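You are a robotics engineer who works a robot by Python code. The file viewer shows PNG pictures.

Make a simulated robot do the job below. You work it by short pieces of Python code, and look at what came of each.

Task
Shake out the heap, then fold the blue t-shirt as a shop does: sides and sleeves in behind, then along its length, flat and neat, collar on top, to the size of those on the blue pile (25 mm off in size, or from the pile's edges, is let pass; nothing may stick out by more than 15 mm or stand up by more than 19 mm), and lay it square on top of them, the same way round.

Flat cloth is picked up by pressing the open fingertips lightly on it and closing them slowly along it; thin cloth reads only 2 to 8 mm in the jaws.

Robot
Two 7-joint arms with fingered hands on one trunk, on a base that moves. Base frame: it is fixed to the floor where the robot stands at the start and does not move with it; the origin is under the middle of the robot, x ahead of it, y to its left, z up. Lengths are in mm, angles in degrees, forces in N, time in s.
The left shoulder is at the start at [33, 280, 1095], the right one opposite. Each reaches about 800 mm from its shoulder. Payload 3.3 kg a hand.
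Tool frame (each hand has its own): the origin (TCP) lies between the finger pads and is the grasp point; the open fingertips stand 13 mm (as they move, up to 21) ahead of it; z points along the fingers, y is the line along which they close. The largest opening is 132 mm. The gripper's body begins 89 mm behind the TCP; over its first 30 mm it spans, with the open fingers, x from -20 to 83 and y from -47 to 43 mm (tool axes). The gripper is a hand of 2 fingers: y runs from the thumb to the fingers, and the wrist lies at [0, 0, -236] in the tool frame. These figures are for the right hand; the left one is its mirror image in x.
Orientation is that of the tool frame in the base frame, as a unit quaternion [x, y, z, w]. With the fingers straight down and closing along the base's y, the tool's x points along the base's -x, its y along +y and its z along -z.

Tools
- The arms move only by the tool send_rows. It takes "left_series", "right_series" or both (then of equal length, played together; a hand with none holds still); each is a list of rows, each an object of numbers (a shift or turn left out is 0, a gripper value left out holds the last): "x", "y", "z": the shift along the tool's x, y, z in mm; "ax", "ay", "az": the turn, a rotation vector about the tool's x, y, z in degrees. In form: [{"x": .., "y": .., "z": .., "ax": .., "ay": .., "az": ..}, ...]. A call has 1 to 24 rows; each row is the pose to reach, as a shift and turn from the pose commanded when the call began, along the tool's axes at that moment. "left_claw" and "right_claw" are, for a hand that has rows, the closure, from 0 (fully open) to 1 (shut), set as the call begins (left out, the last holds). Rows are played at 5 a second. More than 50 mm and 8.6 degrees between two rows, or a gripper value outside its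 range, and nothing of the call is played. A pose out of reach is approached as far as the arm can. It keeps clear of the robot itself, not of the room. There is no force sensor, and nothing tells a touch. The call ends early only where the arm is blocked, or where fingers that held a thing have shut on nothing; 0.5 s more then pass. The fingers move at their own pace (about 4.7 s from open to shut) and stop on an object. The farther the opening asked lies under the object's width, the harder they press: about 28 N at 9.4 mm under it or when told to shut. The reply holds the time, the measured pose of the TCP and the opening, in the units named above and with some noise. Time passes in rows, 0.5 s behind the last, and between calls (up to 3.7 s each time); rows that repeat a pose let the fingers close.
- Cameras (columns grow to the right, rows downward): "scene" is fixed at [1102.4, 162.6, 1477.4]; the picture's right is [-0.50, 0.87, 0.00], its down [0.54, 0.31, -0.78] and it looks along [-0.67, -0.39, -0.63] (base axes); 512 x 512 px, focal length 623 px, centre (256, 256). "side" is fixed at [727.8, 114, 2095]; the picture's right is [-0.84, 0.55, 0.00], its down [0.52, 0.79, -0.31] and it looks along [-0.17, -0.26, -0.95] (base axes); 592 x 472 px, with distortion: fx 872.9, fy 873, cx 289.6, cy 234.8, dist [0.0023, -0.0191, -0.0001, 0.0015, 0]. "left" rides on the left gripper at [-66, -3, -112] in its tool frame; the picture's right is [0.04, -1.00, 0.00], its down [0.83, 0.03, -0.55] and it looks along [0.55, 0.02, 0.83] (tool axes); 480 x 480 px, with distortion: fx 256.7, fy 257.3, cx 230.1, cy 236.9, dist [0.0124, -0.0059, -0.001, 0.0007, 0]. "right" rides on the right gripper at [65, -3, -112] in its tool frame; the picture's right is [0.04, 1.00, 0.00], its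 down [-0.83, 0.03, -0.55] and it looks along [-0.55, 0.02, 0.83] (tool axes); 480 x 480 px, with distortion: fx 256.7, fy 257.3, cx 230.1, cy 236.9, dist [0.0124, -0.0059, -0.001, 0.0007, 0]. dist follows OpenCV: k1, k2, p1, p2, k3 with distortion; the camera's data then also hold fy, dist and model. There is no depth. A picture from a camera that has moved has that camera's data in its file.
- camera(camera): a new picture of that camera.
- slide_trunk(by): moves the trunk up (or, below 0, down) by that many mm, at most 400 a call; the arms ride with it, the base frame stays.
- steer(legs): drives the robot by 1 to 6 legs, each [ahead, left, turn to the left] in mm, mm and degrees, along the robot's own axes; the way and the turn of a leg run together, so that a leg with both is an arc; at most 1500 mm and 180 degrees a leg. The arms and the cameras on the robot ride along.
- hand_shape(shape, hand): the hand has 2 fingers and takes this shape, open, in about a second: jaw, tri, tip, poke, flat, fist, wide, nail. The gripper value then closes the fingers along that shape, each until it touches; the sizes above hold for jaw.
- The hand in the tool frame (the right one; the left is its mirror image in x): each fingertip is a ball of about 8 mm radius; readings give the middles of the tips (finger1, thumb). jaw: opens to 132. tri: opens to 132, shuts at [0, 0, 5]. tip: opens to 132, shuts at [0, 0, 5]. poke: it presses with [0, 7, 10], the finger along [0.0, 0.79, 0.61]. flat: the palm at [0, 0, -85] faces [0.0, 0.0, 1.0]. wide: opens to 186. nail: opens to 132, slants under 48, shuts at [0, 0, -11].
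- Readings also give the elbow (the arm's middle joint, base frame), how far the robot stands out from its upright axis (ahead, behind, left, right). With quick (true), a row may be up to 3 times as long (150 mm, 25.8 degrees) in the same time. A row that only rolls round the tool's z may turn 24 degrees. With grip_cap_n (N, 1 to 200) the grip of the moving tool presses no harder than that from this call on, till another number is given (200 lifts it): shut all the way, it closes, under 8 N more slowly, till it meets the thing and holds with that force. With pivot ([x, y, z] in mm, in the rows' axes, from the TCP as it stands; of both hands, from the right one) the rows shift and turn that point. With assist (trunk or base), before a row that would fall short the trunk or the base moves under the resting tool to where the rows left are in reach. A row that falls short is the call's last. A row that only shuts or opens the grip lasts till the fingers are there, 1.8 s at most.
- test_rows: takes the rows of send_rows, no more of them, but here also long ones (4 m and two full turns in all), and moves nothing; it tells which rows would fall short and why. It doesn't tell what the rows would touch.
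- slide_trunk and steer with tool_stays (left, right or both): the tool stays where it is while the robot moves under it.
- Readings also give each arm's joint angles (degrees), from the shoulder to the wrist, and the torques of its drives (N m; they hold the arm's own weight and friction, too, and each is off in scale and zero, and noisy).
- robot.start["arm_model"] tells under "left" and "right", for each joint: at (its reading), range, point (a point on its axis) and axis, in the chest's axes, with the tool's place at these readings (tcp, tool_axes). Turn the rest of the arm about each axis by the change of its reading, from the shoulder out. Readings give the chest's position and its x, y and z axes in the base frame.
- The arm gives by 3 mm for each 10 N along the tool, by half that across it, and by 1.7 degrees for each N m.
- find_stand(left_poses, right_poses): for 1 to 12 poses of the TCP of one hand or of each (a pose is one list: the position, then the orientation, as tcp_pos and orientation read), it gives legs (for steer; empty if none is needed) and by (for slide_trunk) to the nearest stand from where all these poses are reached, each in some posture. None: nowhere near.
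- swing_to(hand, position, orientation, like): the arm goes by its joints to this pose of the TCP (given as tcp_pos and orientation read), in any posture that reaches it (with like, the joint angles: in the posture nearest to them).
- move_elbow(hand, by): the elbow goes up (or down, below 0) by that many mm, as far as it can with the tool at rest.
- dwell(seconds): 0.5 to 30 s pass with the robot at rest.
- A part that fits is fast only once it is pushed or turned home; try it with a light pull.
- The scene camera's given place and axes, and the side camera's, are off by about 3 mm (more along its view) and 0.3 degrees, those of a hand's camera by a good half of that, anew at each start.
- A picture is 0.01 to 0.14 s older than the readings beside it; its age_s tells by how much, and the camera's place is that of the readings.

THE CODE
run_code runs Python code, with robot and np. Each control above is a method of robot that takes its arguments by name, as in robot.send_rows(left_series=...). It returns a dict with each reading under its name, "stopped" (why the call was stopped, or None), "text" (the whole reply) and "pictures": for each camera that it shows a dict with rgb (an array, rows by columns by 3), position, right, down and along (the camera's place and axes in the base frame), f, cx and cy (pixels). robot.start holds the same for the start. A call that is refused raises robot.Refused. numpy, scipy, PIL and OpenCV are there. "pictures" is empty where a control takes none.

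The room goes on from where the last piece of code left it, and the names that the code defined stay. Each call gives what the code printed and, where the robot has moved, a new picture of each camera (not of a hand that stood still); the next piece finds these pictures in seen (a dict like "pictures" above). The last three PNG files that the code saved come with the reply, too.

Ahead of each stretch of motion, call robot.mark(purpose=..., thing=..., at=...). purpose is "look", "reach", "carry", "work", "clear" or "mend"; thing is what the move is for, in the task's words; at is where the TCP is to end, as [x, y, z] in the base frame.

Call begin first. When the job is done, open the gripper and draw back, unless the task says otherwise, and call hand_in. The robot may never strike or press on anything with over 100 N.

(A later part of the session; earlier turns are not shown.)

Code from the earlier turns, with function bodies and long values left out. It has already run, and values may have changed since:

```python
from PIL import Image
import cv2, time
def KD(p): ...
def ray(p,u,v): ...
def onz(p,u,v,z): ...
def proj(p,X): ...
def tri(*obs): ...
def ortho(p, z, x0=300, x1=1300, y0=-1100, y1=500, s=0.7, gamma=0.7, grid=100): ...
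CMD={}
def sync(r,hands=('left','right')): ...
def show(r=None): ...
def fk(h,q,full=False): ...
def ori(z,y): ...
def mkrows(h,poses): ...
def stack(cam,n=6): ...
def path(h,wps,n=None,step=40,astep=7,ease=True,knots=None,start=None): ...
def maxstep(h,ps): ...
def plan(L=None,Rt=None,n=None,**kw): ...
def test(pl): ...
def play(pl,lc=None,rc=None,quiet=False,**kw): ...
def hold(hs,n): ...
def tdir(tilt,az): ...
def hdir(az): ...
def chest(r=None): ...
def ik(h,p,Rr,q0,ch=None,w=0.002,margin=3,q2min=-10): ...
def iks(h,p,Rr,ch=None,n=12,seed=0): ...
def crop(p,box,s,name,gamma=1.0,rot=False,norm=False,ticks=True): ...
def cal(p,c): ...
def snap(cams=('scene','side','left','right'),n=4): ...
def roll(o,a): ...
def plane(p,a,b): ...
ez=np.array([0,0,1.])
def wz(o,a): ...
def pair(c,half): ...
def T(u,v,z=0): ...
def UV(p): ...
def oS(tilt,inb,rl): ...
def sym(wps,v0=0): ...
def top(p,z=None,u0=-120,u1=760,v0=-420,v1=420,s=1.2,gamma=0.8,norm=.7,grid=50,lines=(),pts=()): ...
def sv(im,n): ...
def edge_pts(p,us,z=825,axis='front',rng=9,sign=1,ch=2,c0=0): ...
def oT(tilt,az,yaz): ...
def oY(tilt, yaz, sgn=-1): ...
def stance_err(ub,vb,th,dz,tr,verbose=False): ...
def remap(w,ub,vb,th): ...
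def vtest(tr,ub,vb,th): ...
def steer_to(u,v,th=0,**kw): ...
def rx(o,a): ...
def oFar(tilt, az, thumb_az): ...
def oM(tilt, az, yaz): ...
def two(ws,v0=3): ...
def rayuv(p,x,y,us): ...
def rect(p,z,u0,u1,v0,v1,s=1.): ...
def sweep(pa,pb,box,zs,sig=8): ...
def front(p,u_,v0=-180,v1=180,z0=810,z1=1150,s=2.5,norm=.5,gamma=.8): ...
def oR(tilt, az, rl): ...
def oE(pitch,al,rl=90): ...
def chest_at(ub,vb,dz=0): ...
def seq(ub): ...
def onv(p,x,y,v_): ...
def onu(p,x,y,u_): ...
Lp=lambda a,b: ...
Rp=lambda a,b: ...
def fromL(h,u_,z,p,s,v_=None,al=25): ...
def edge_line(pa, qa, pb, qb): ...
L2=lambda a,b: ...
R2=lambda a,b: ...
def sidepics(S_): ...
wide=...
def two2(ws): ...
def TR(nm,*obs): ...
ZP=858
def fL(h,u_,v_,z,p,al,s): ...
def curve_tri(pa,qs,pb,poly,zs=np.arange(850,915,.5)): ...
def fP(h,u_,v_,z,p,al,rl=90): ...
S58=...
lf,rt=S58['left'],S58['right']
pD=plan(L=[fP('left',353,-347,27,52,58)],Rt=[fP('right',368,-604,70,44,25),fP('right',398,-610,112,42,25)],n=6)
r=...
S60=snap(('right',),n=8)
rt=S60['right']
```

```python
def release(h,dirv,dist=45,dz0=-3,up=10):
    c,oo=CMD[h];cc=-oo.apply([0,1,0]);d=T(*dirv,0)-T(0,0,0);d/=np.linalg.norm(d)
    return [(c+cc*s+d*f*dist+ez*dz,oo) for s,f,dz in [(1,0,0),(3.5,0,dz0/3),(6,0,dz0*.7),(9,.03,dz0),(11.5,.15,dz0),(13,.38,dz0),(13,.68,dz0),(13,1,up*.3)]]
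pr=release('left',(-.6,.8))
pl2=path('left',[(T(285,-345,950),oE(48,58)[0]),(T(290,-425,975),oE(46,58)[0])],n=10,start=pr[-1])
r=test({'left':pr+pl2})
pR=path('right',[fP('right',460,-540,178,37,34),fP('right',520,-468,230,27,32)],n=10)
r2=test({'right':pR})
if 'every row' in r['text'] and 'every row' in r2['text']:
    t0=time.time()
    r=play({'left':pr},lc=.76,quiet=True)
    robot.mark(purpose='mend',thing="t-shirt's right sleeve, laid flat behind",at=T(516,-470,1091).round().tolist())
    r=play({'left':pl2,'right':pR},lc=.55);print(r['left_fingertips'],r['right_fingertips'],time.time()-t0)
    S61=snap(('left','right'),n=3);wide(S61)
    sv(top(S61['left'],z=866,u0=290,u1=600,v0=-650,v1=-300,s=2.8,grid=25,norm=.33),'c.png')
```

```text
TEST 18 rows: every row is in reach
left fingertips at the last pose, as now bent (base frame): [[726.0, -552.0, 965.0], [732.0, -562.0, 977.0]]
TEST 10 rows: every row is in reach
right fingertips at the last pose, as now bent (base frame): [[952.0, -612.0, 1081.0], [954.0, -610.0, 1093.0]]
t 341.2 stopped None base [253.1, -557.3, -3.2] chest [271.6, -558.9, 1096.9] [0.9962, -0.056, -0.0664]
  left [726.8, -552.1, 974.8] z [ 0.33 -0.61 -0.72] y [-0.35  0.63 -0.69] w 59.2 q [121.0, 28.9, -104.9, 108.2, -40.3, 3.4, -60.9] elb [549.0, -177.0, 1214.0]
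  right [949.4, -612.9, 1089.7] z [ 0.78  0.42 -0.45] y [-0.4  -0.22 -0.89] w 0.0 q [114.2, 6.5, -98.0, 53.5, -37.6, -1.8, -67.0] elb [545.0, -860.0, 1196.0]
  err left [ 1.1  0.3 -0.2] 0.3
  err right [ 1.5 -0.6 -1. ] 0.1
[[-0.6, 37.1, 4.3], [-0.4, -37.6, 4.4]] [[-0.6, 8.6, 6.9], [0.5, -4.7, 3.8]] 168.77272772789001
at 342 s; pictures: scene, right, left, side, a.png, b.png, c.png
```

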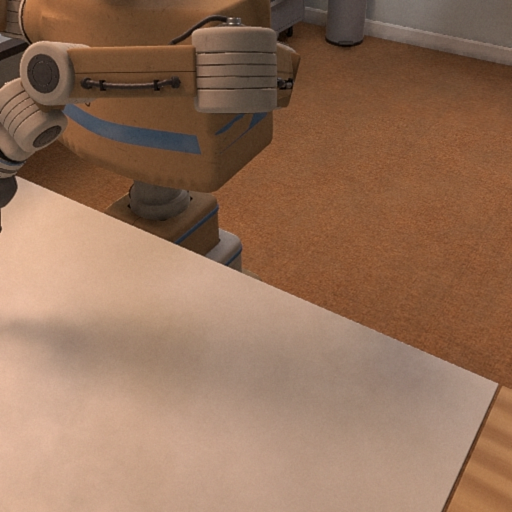

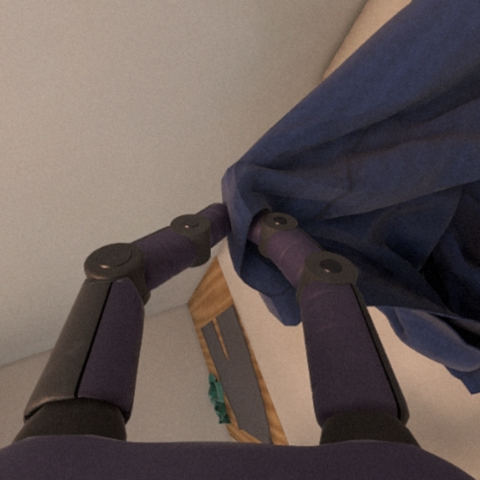

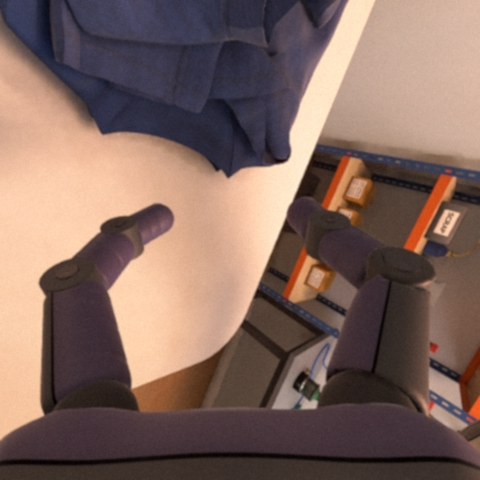

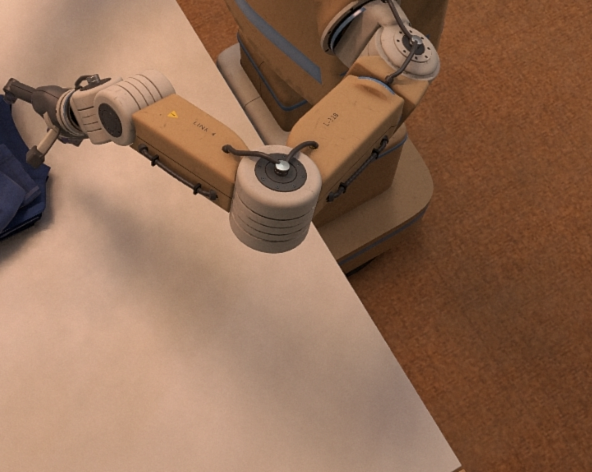

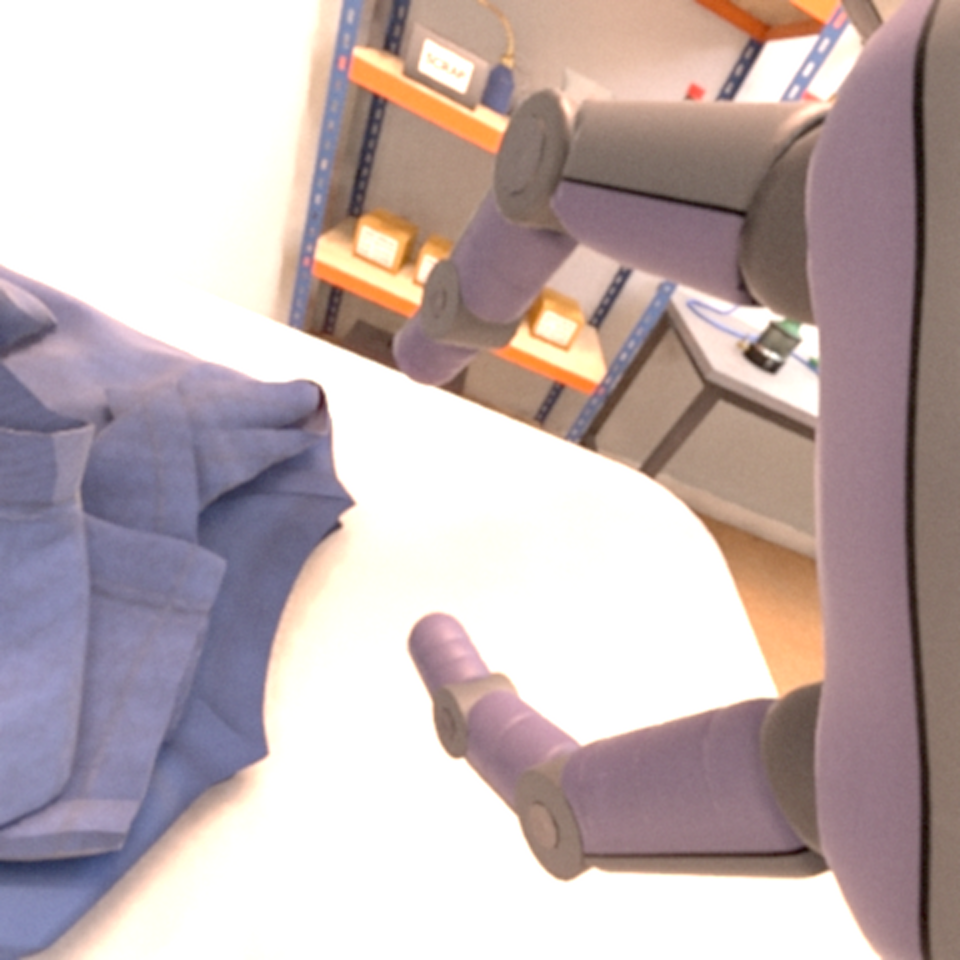

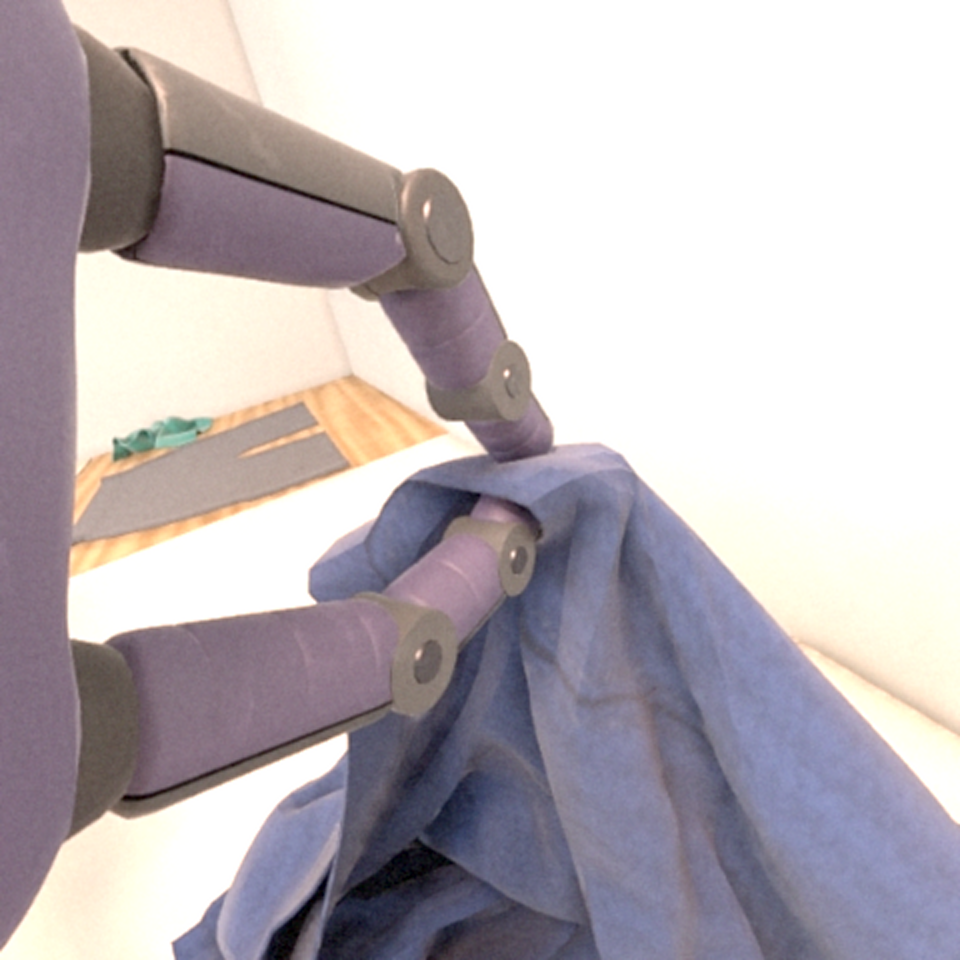

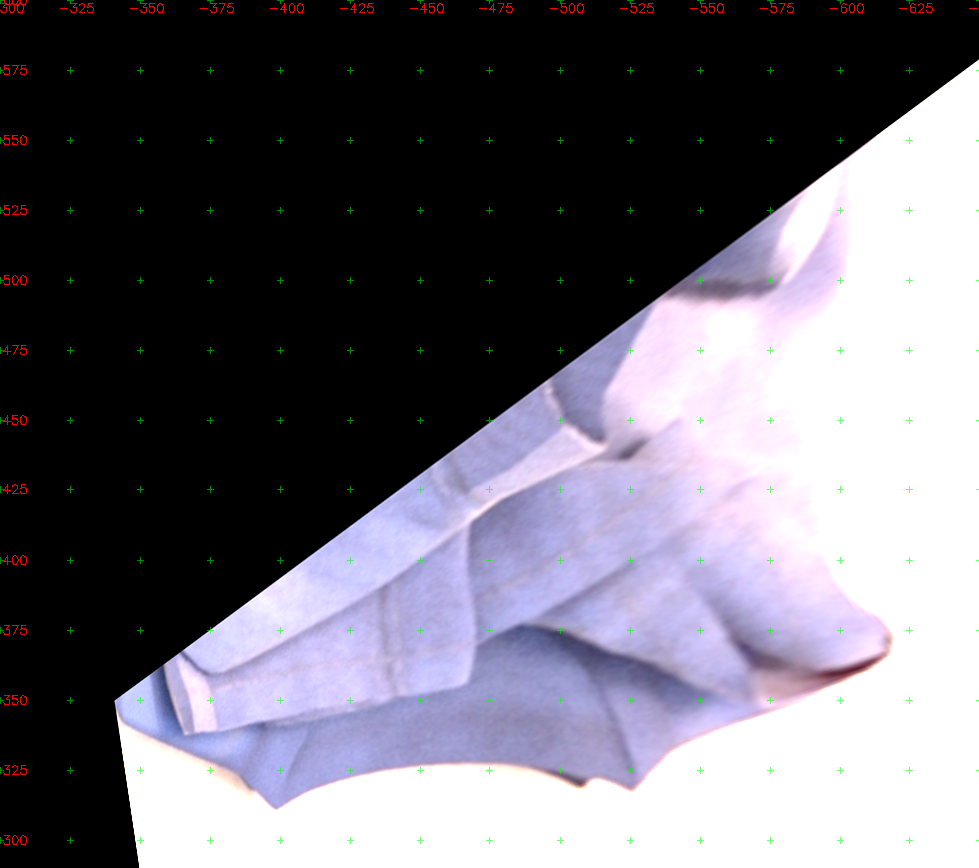

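```python
pV=plan(L=[(T(300,-500,990),oE(40,22)[0])],step=25);r=test(pV)
if 'every row' in r['text']:
    t0=time.time()
    robot.mark(purpose='look',thing="t-shirt's hem and right sleeve",at=T(300,-500,990).round().tolist())
    r=play(pV,lc=.45);print(r['right_fingertips'],time.time()-t0)
    S62=snap(('left','right'),n=4)
    crop(S62['left'],(60,0,480,300),3.2,'a.png',.75,norm=.33);Image.open('a.png').rotate(90,expand=True).save('a.png')
    sv(top(S62['left'],z=868,u0=290,u1=680,v0=-660,v1=-300,s=2.5,grid=25,norm=.33),'c.png');print(UV(S62['left']['position']).round())
```

```text
TEST 8 rows: every row is in reach
left fingertips at the last pose, as now bent (base frame): [[714.0, -620.0, 958.0], [758.0, -641.0, 1015.0]]
t 344.4 stopped None base [253.1, -557.3, -3.2] chest [271.3, -559.8, 1097.8] [0.9963, -0.056, -0.0659]
  left [732.4, -628.4, 989.8] z [ 0.69 -0.33 -0.64] y [-0.58  0.28 -0.77] w 71.9 q [128.0, -3.6, -102.5, 102.4, -64.4, -19.8, -3.9] elb [541.0, -340.0, 1256.0]
  right [949.3, -613.7, 1089.6] z [ 0.78  0.42 -0.45] y [-0.4  -0.22 -0.89] w 0.0 q [114.1, 6.4, -98.0, 53.4, -37.5, -1.8, -67.1] elb [545.0, -860.0, 1197.0]
  err left [ 1.4 -0.5 -0.2] 0.2
[[-0.6, 8.6, 6.9], [0.5, -4.7, 3.8]] 57.08548450469971
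[ 248. -409. 1063.]
at 345 s; pictures: scene, left, side, a.png, c.png
```

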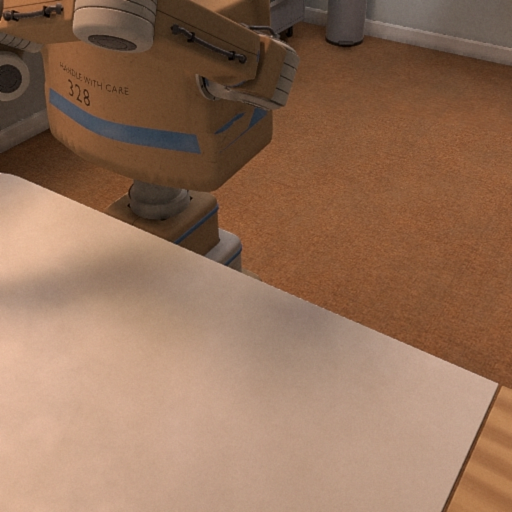

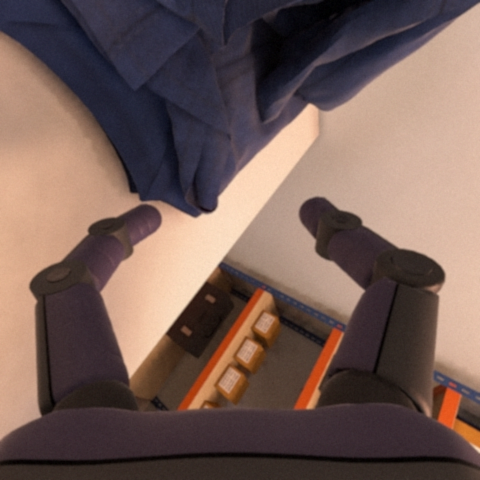

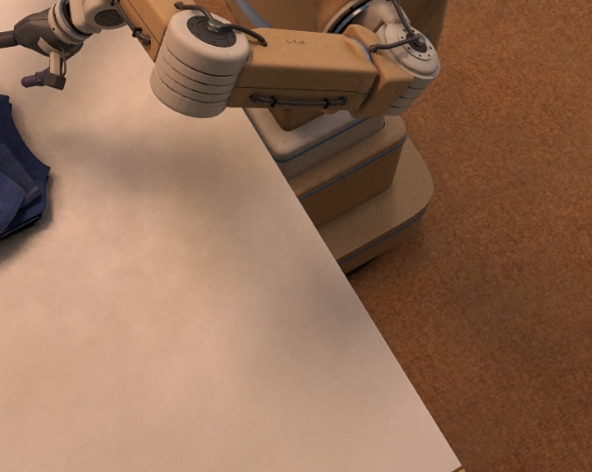

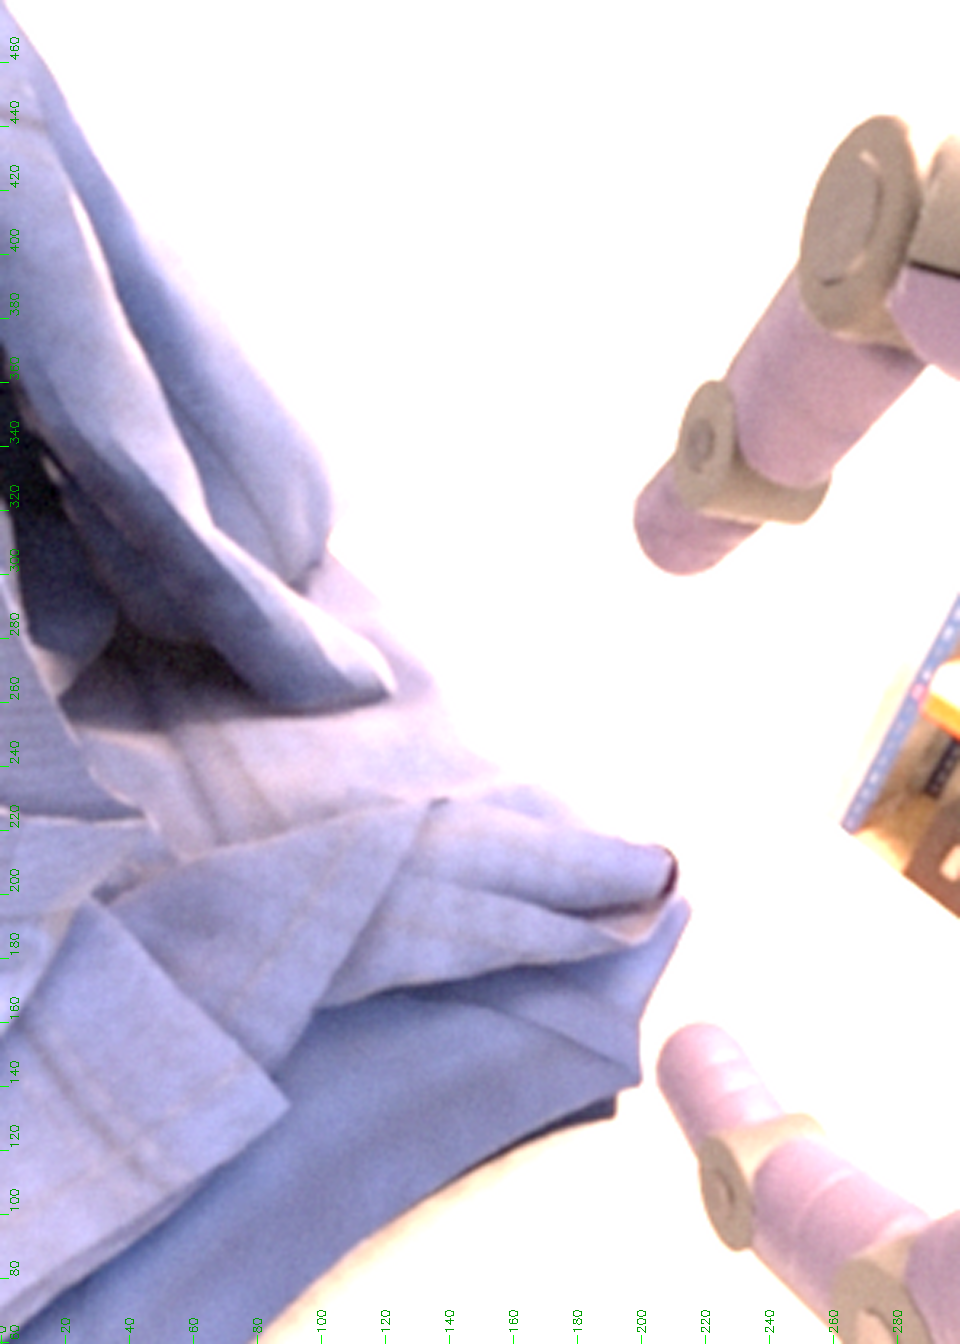

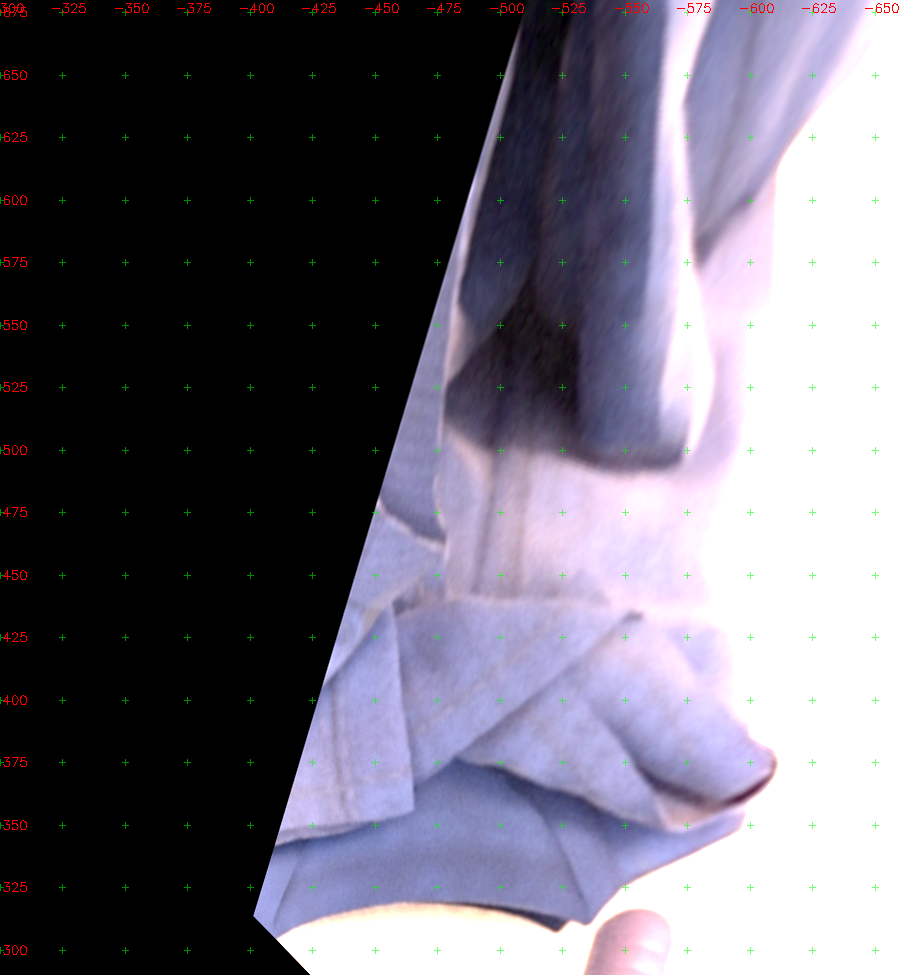

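```python
a1,a2=S61['left'],S62['left']
crop(a1,(120,0,350,190),5,'a.png',.8,norm=.3);Image.open('a.png').rotate(90,expand=True).save('a.png')
crop(a2,(100,0,320,230),4.6,'b.png',.8,norm=.26);Image.open('b.png').rotate(90,expand=True).save('b.png')
zs=np.arange(850,915,1.);box=(320,520,-630,-400)
C=sweep(a1,a2,box,zs,sig=6)
vs=(-420,-440,-460,-480,-500,-520,-540,-560,-580,-600)
print('   ',vs)
for u_ in (470,450,435,420,405,390,375,360,345):
    print(u_,[(int(zs[C[:,520-u_,-400-v_].argmax()]-858) if C[:,520-u_,-400-v_].max()>.6 else None) for v_ in vs])
```

```text
(-420, -440, -460, -480, -500, -520, -540, -560, -580, -600)
470 [None, None, None, None, None, None, 16, 12, 11, 3]
450 [None, None, None, None, None, 19, None, 12, 9, 4]
435 [None, None, None, None, None, 22, None, 18, None, 2]
420 [None, None, None, None, None, None, 29, None, 12, 4]
405 [None, None, None, None, 29, 30, 30, 24, None, 1]
390 [None, None, 21, 21, 24, 26, 23, None, 12, 5]
375 [None, None, 19, 12, 7, 6, 20, 18, 6, 20]
360 [None, 11, 14, 11, 2, -8, 2, -8, 16, 19]
345 [None, 9, None, None, 11, -7, -8, None, -8, -7]
at 345 s; pictures: a.png, b.png
```

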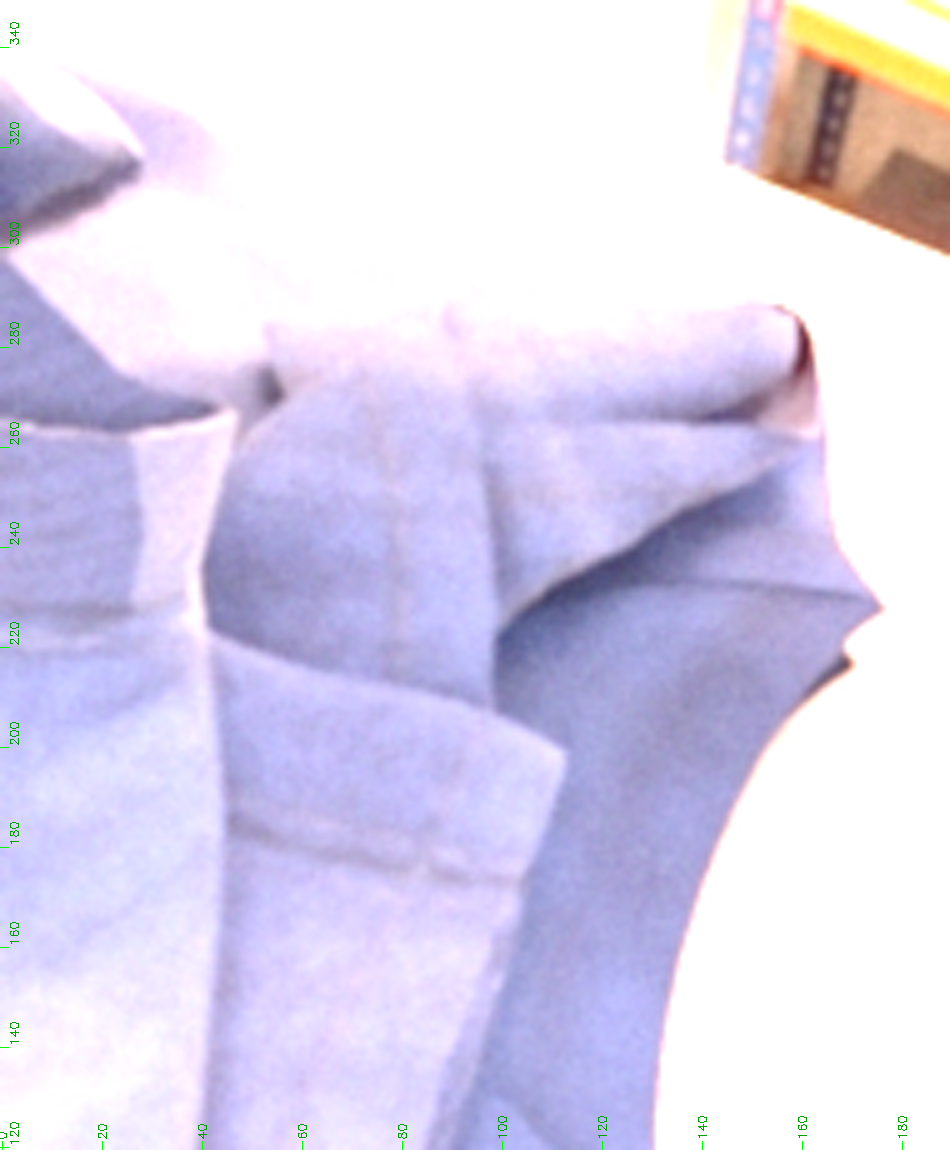

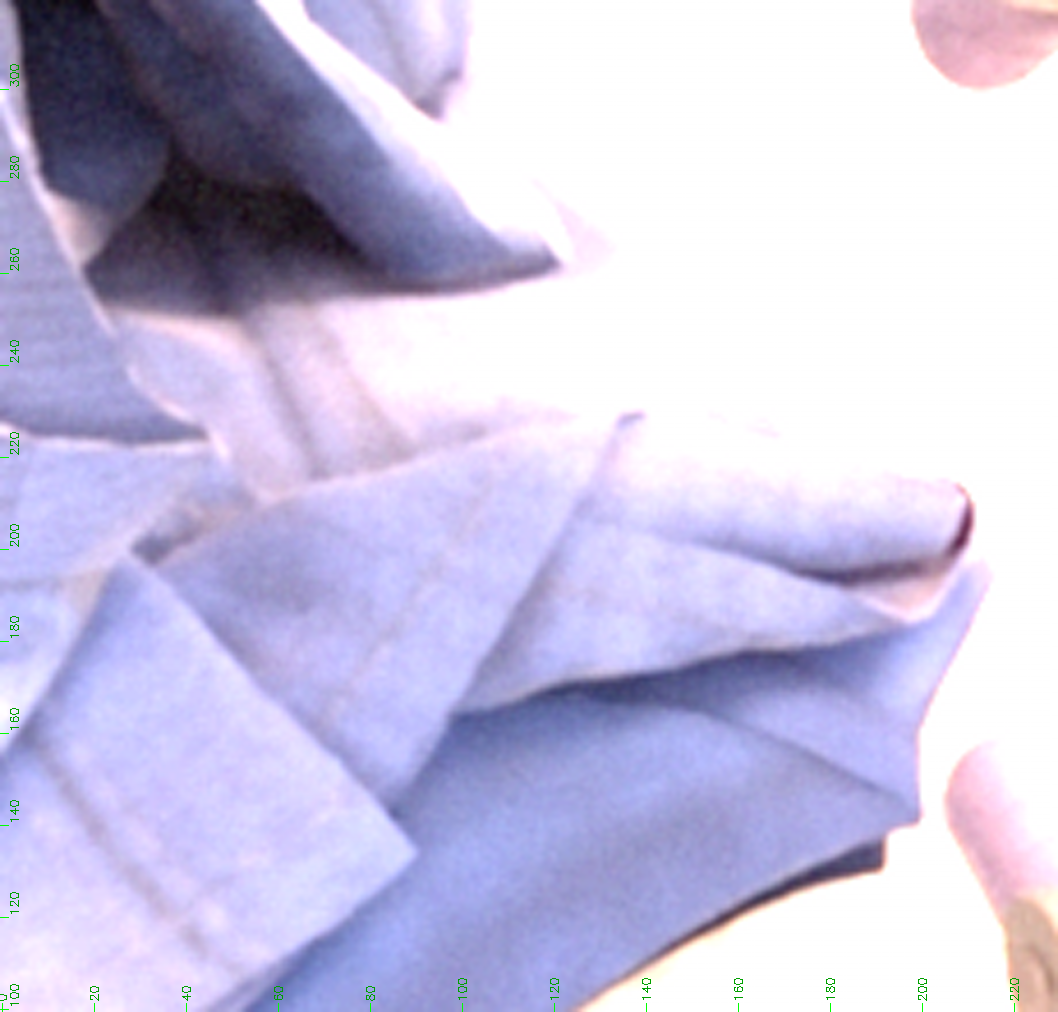

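```python
def fM(h,u_,v_,z,p,al,rl=180):
    o=oE(p,al,rl)[0 if h=='left' else 1]
    return (T(u_,v_,ZP+z)-o.apply([0,0,5]),o)
pA=plan(L=[fM('left',380,-512,95,46,14,140),fM('left',440,-517,55,50,8),fM('left',446,-517,25,50,8)],step=24)
pB={'left':path('left',[fM('left',400,-520,21,50,8),fM('left',368,-523,18,50,8),fM('left',342,-525,17,50,8),fM('left',322,-522,45,48,8),fM('left',330,-510,105,42,8)],step=16,start=pA['left'][-1])}
r=test({'left':pA['left']+pB['left']})
if 'every row' in r['text']:
    t0=time.time()
    robot.mark(purpose='mend',thing="t-shirt's hem, smoothed flat",at=T(340,-525,878).round().tolist())
    r=play(pA,lc=.76,quiet=True);print(time.time()-t0)
    S63=snap(('left',),n=2)
    crop(S63['left'],(0,0,480,330),2.2,'a.png',.75,norm=.36,rot=False);print(UV(S63['left']['position']).round(),r['left_fingertips'])
```

```text
TEST 30 rows: left hand would fall short: row 7, 8, 9, 10, 11, 12, 13, 14, 15, 16, 17, 18, 19, 20, 21, 22 (row 7: the arm would meet the robot's body; short by 7.0 mm and 3.0 degrees; another posture of the arm reaches the last pose; with assist the robot looks for a place from which the rows are in reach)
left fingertips at the last pose, as now bent (base frame): [[770.0, -597.0, 963.0], [752.0, -684.0, 962.0]]
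at 345 s; pictures: scene, side
```

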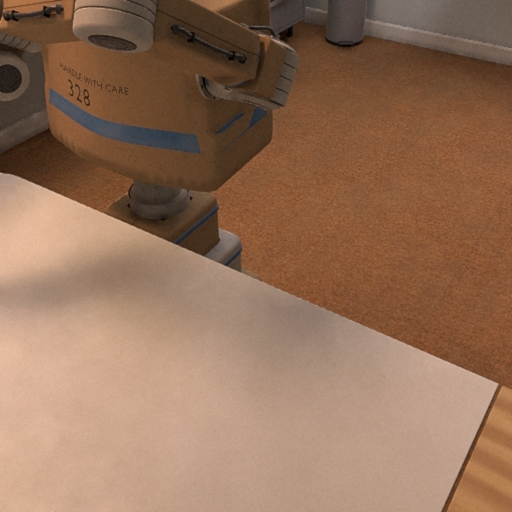

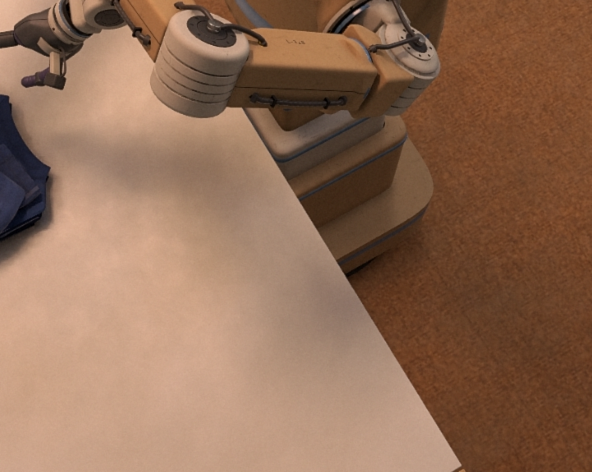

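```python
for p_,al in [(40,25),(36,32),(42,40)]:
    pA=plan(L=[fM('left',375,-512,90,p_,al,140),fM('left',438,-517,55,p_,al),fM('left',446,-517,25,p_,al)],step=24)
    pB={'left':path('left',[fM('left',400,-520,21,p_,al),fM('left',368,-523,18,p_,al),fM('left',340,-525,17,p_,al),fM('left',320,-522,45,p_,al),fM('left',330,-510,105,p_,al)],step=16,start=pA['left'][-1])}
    print(p_,al);r=test({'left':pA['left']+pB['left']})
    if 'every row' in r['text']: break
```

```text
40 25
TEST 32 rows: every row is in reach
left fingertips at the last pose, as now bent (base frame): [[783.0, -602.0, 963.0], [740.0, -680.0, 963.0]]
at 345 s; pictures: scene, side
```

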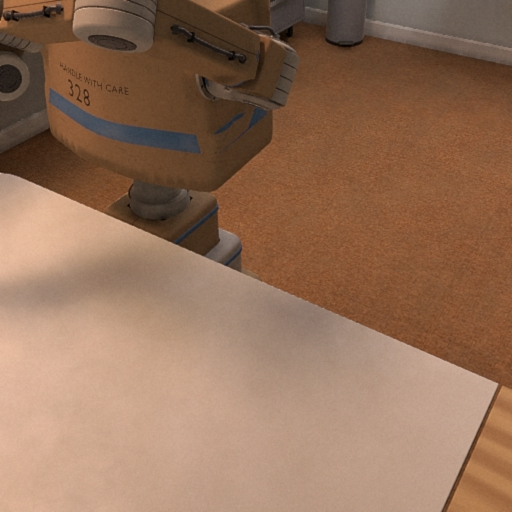

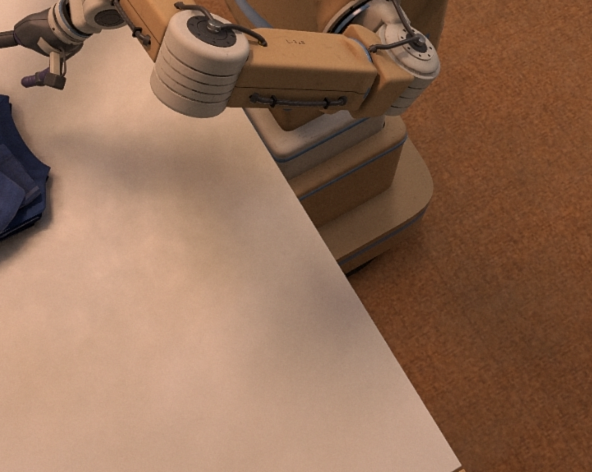

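```python
t0=time.time()
robot.mark(purpose='mend',thing="t-shirt's hem, smoothed flat",at=T(338,-524,878).round().tolist())
r=play(pA,lc=.76);print(time.time()-t0)
S63=snap(('left',),n=2)
crop(S63['left'],(0,0,480,400),2.2,'a.png',.75,norm=.36,rot=False);print(UV(S63['left']['position']).round(),r['left_fingertips'],r['right_fingertips'])
```

```text
t 348.4 stopped None base [253.1, -557.3, -3.2] chest [271.9, -560.1, 1097.2] [0.9962, -0.056, -0.0666]
  left [873.8, -653.7, 886.2] z [ 0.67 -0.37 -0.65] y [ 0.48  0.88 -0.  ] w 31.6 q [107.3, -10.3, -119.8, 61.3, -35.7, -12.5, -127.6] elb [575.0, -372.0, 1151.0]
  right [949.2, -614.4, 1090.4] z [ 0.78  0.42 -0.45] y [-0.4  -0.22 -0.89] w 0.0 q [114.3, 6.6, -97.9, 53.7, -37.7, -1.9, -67.0] elb [545.0, -861.0, 1197.0]
  err left [ 1.5 -1.5 -0. ] 0.2
79.30476808547974
[ 404. -501. 1007.] [[-0.2, 24.1, 4.1], [0.1, -23.6, 4.0]] [[-0.6, 8.6, 6.9], [0.5, -4.7, 3.8]]
at 349 s; pictures: scene, left, side, a.png
```

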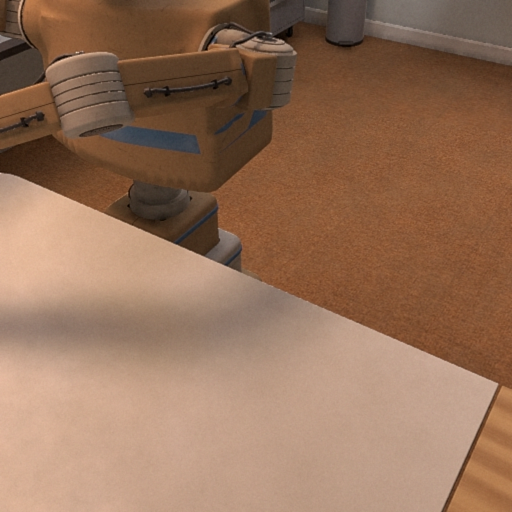

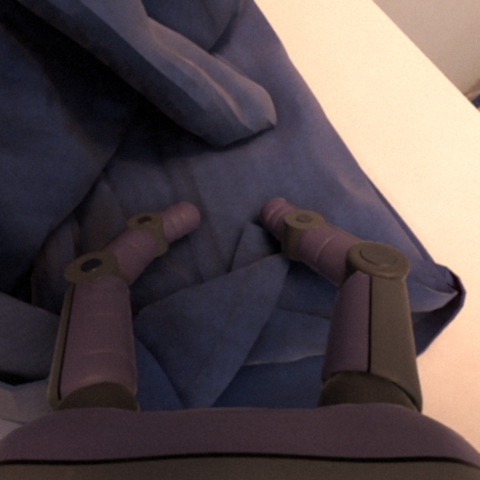

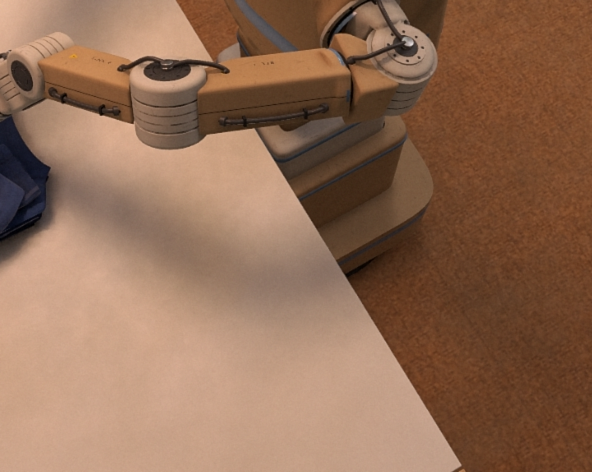

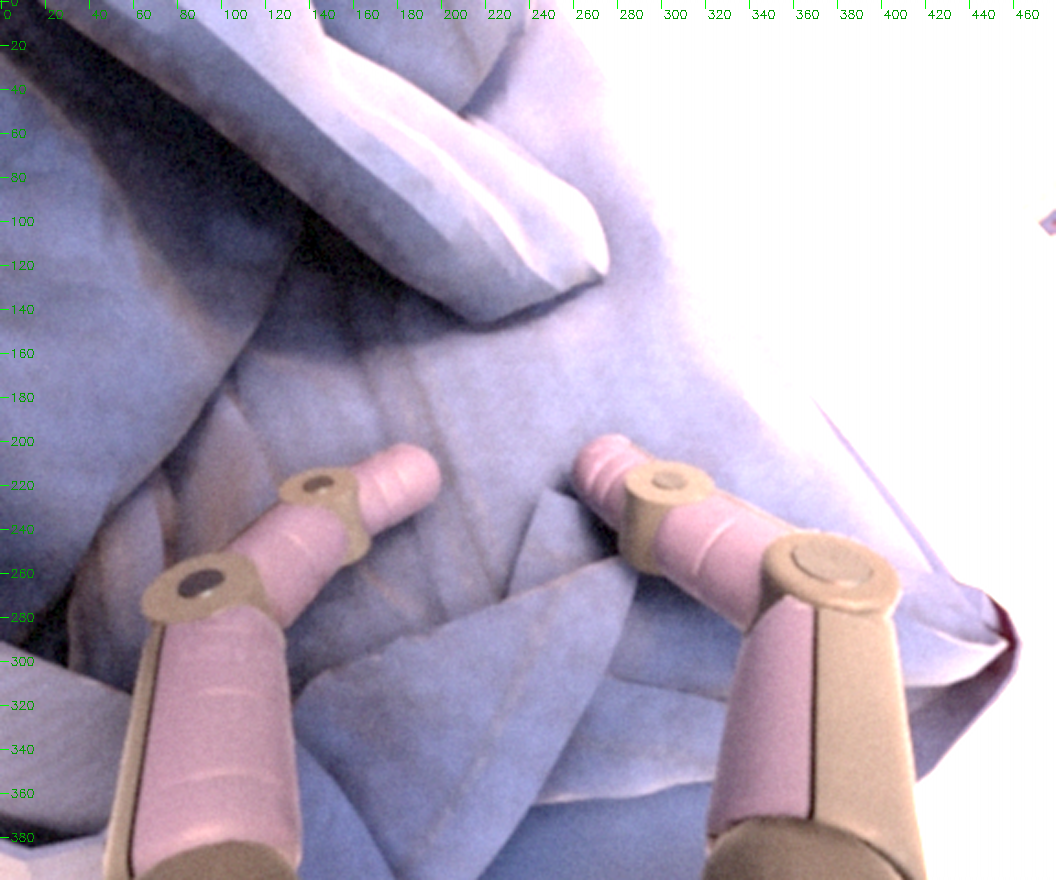

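```python
t0=time.time()
r=play(pB);print(time.time()-t0)
S64=snap(('left',),n=3)
crop(S64['left'],(0,0,480,400),2.2,'a.png',.75,norm=.36,rot=False);print(UV(S64['left']['position']).round(),r['left_fingertips'],r['right_fingertips'])
sv(top(S64['left'],z=868,u0=290,u1=680,v0=-660,v1=-300,s=2.5,grid=25,norm=.3),'c.png')
```

```text
t 353.0 stopped None base [253.1, -557.3, -3.2] chest [271.5, -559.9, 1097.2] [0.9962, -0.056, -0.0662]
  left [758.6, -639.1, 966.2] z [ 0.67 -0.37 -0.64] y [ 0.48  0.88 -0.  ] w 31.6 q [122.4, -2.5, -105.2, 96.6, -57.3, -21.8, -104.9] elb [557.0, -335.0, 1230.0]
  right [949.2, -614.3, 1090.1] z [ 0.78  0.42 -0.45] y [-0.4  -0.22 -0.89] w 0.0 q [114.3, 6.5, -98.0, 53.5, -37.7, -1.8, -67.0] elb [545.0, -861.0, 1197.0]
  err left [ 1.6 -1.2 -0. ] 0.3
75.49130320549011
[ 288. -494. 1088.] [[-0.2, 24.1, 4.1], [0.1, -23.6, 4.0]] [[-0.6, 8.6, 6.9], [0.5, -4.7, 3.8]]
at 353 s; pictures: scene, left, side, a.png, c.png
```

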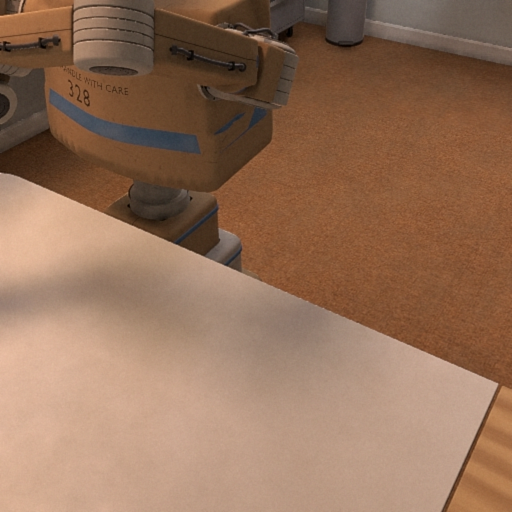

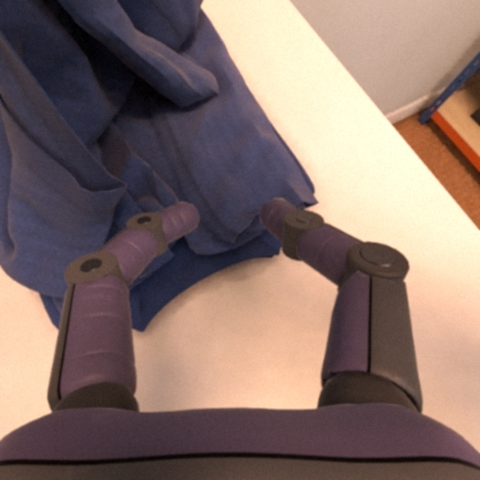

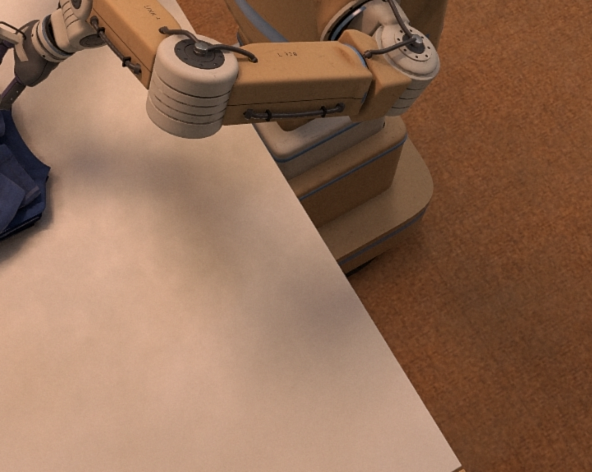

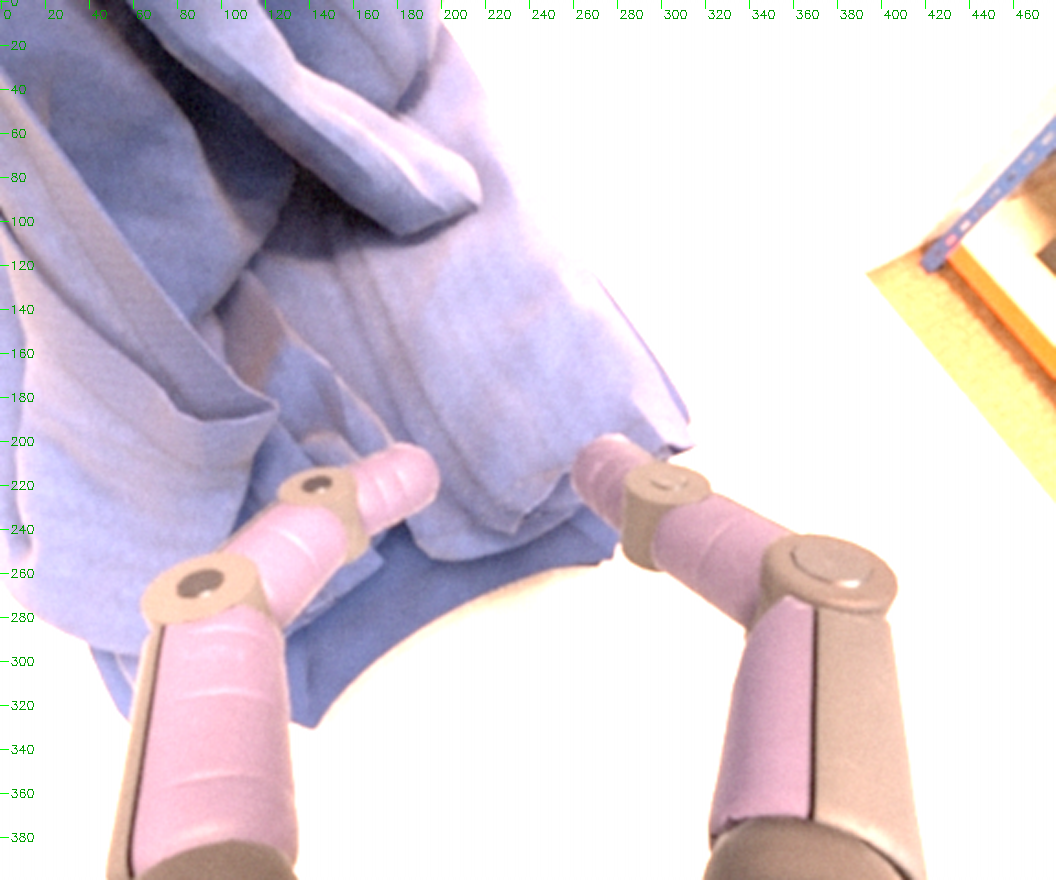

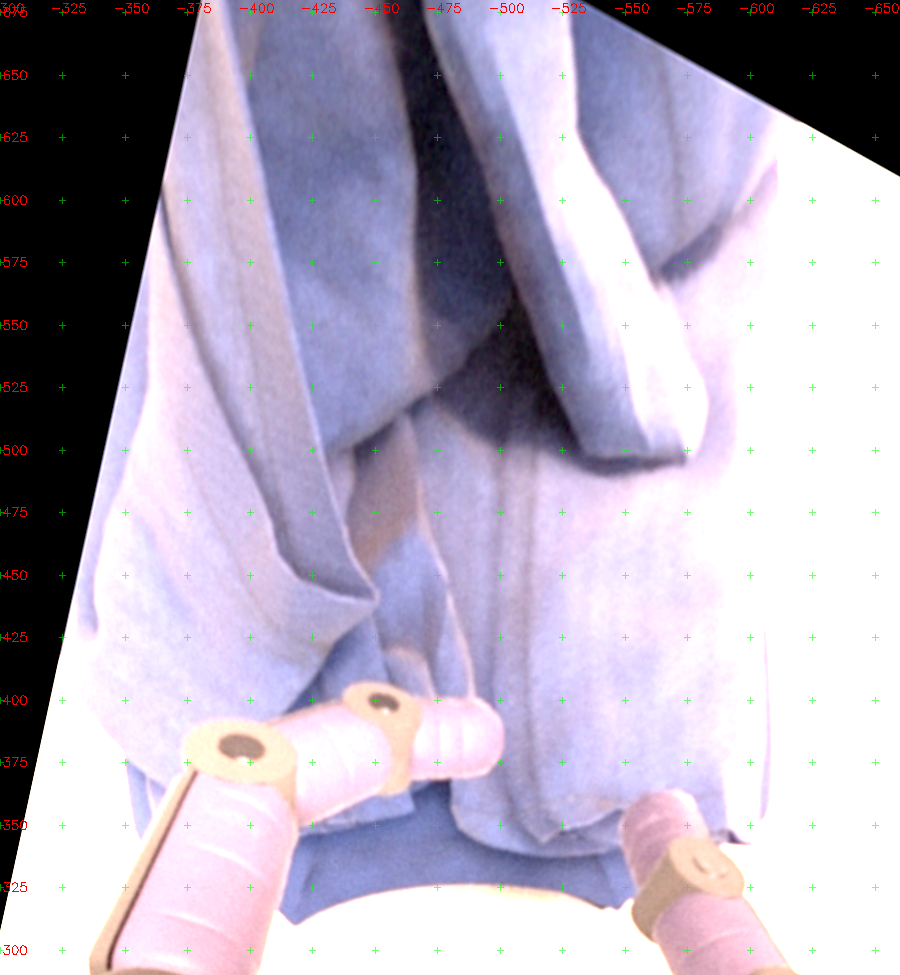

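```python
pR=plan(Rt=[fP('right',546,-450,262,20,32)],n=6);r=test(pR)
if 'every row' in r['text']:
    t0=time.time()
    robot.mark(purpose='mend',thing="t-shirt's right sleeve, laid flat behind",at=T(541,-453,1122).round().tolist())
    r=play(pR);print(r['right_fingertips'],time.time()-t0)
    S65=snap(('left','right'),n=2)
    crop(S65['left'],(0,0,480,400),2.2,'a.png',.75,norm=.36,rot=False)
    crop(S65['right'],(180,0,480,400),2.4,'b.png',.75,norm=.36);Image.open('b.png').rotate(-90,expand=True).save('b.png')
    sv(top(S65['left'],z=872,u0=290,u1=680,v0=-660,v1=-300,s=2.5,grid=25,norm=.3),'c.png')
```

```text
TEST 6 rows: every row is in reach
right fingertips at the last pose, as now bent (base frame): [[979.0, -595.0, 1111.0], [980.0, -594.0, 1124.0]]
t 355.6 stopped None base [253.1, -557.3, -3.2] chest [271.6, -559.7, 1097.2] [0.9962, -0.056, -0.0663]
  left [758.6, -638.8, 966.1] z [ 0.67 -0.37 -0.65] y [ 0.48  0.88 -0.  ] w 31.6 q [122.4, -2.5, -105.2, 96.7, -57.3, -21.9, -104.8] elb [557.0, -335.0, 1230.0]
  right [976.1, -596.9, 1121.0] z [ 0.83  0.45 -0.34] y [-0.3  -0.16 -0.94] w 0.0 q [112.8, 1.4, -98.2, 43.2, -30.1, -0.2, -70.2] elb [548.0, -835.0, 1189.0]
  err right [ 1.4 -0.8 -1.1] 0.3
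[[-0.3, 6.6, 7.0], [0.5, -4.7, 3.8]] 49.46017599105835
at 356 s; pictures: scene, right, side, a.png, b.png, c.png
```

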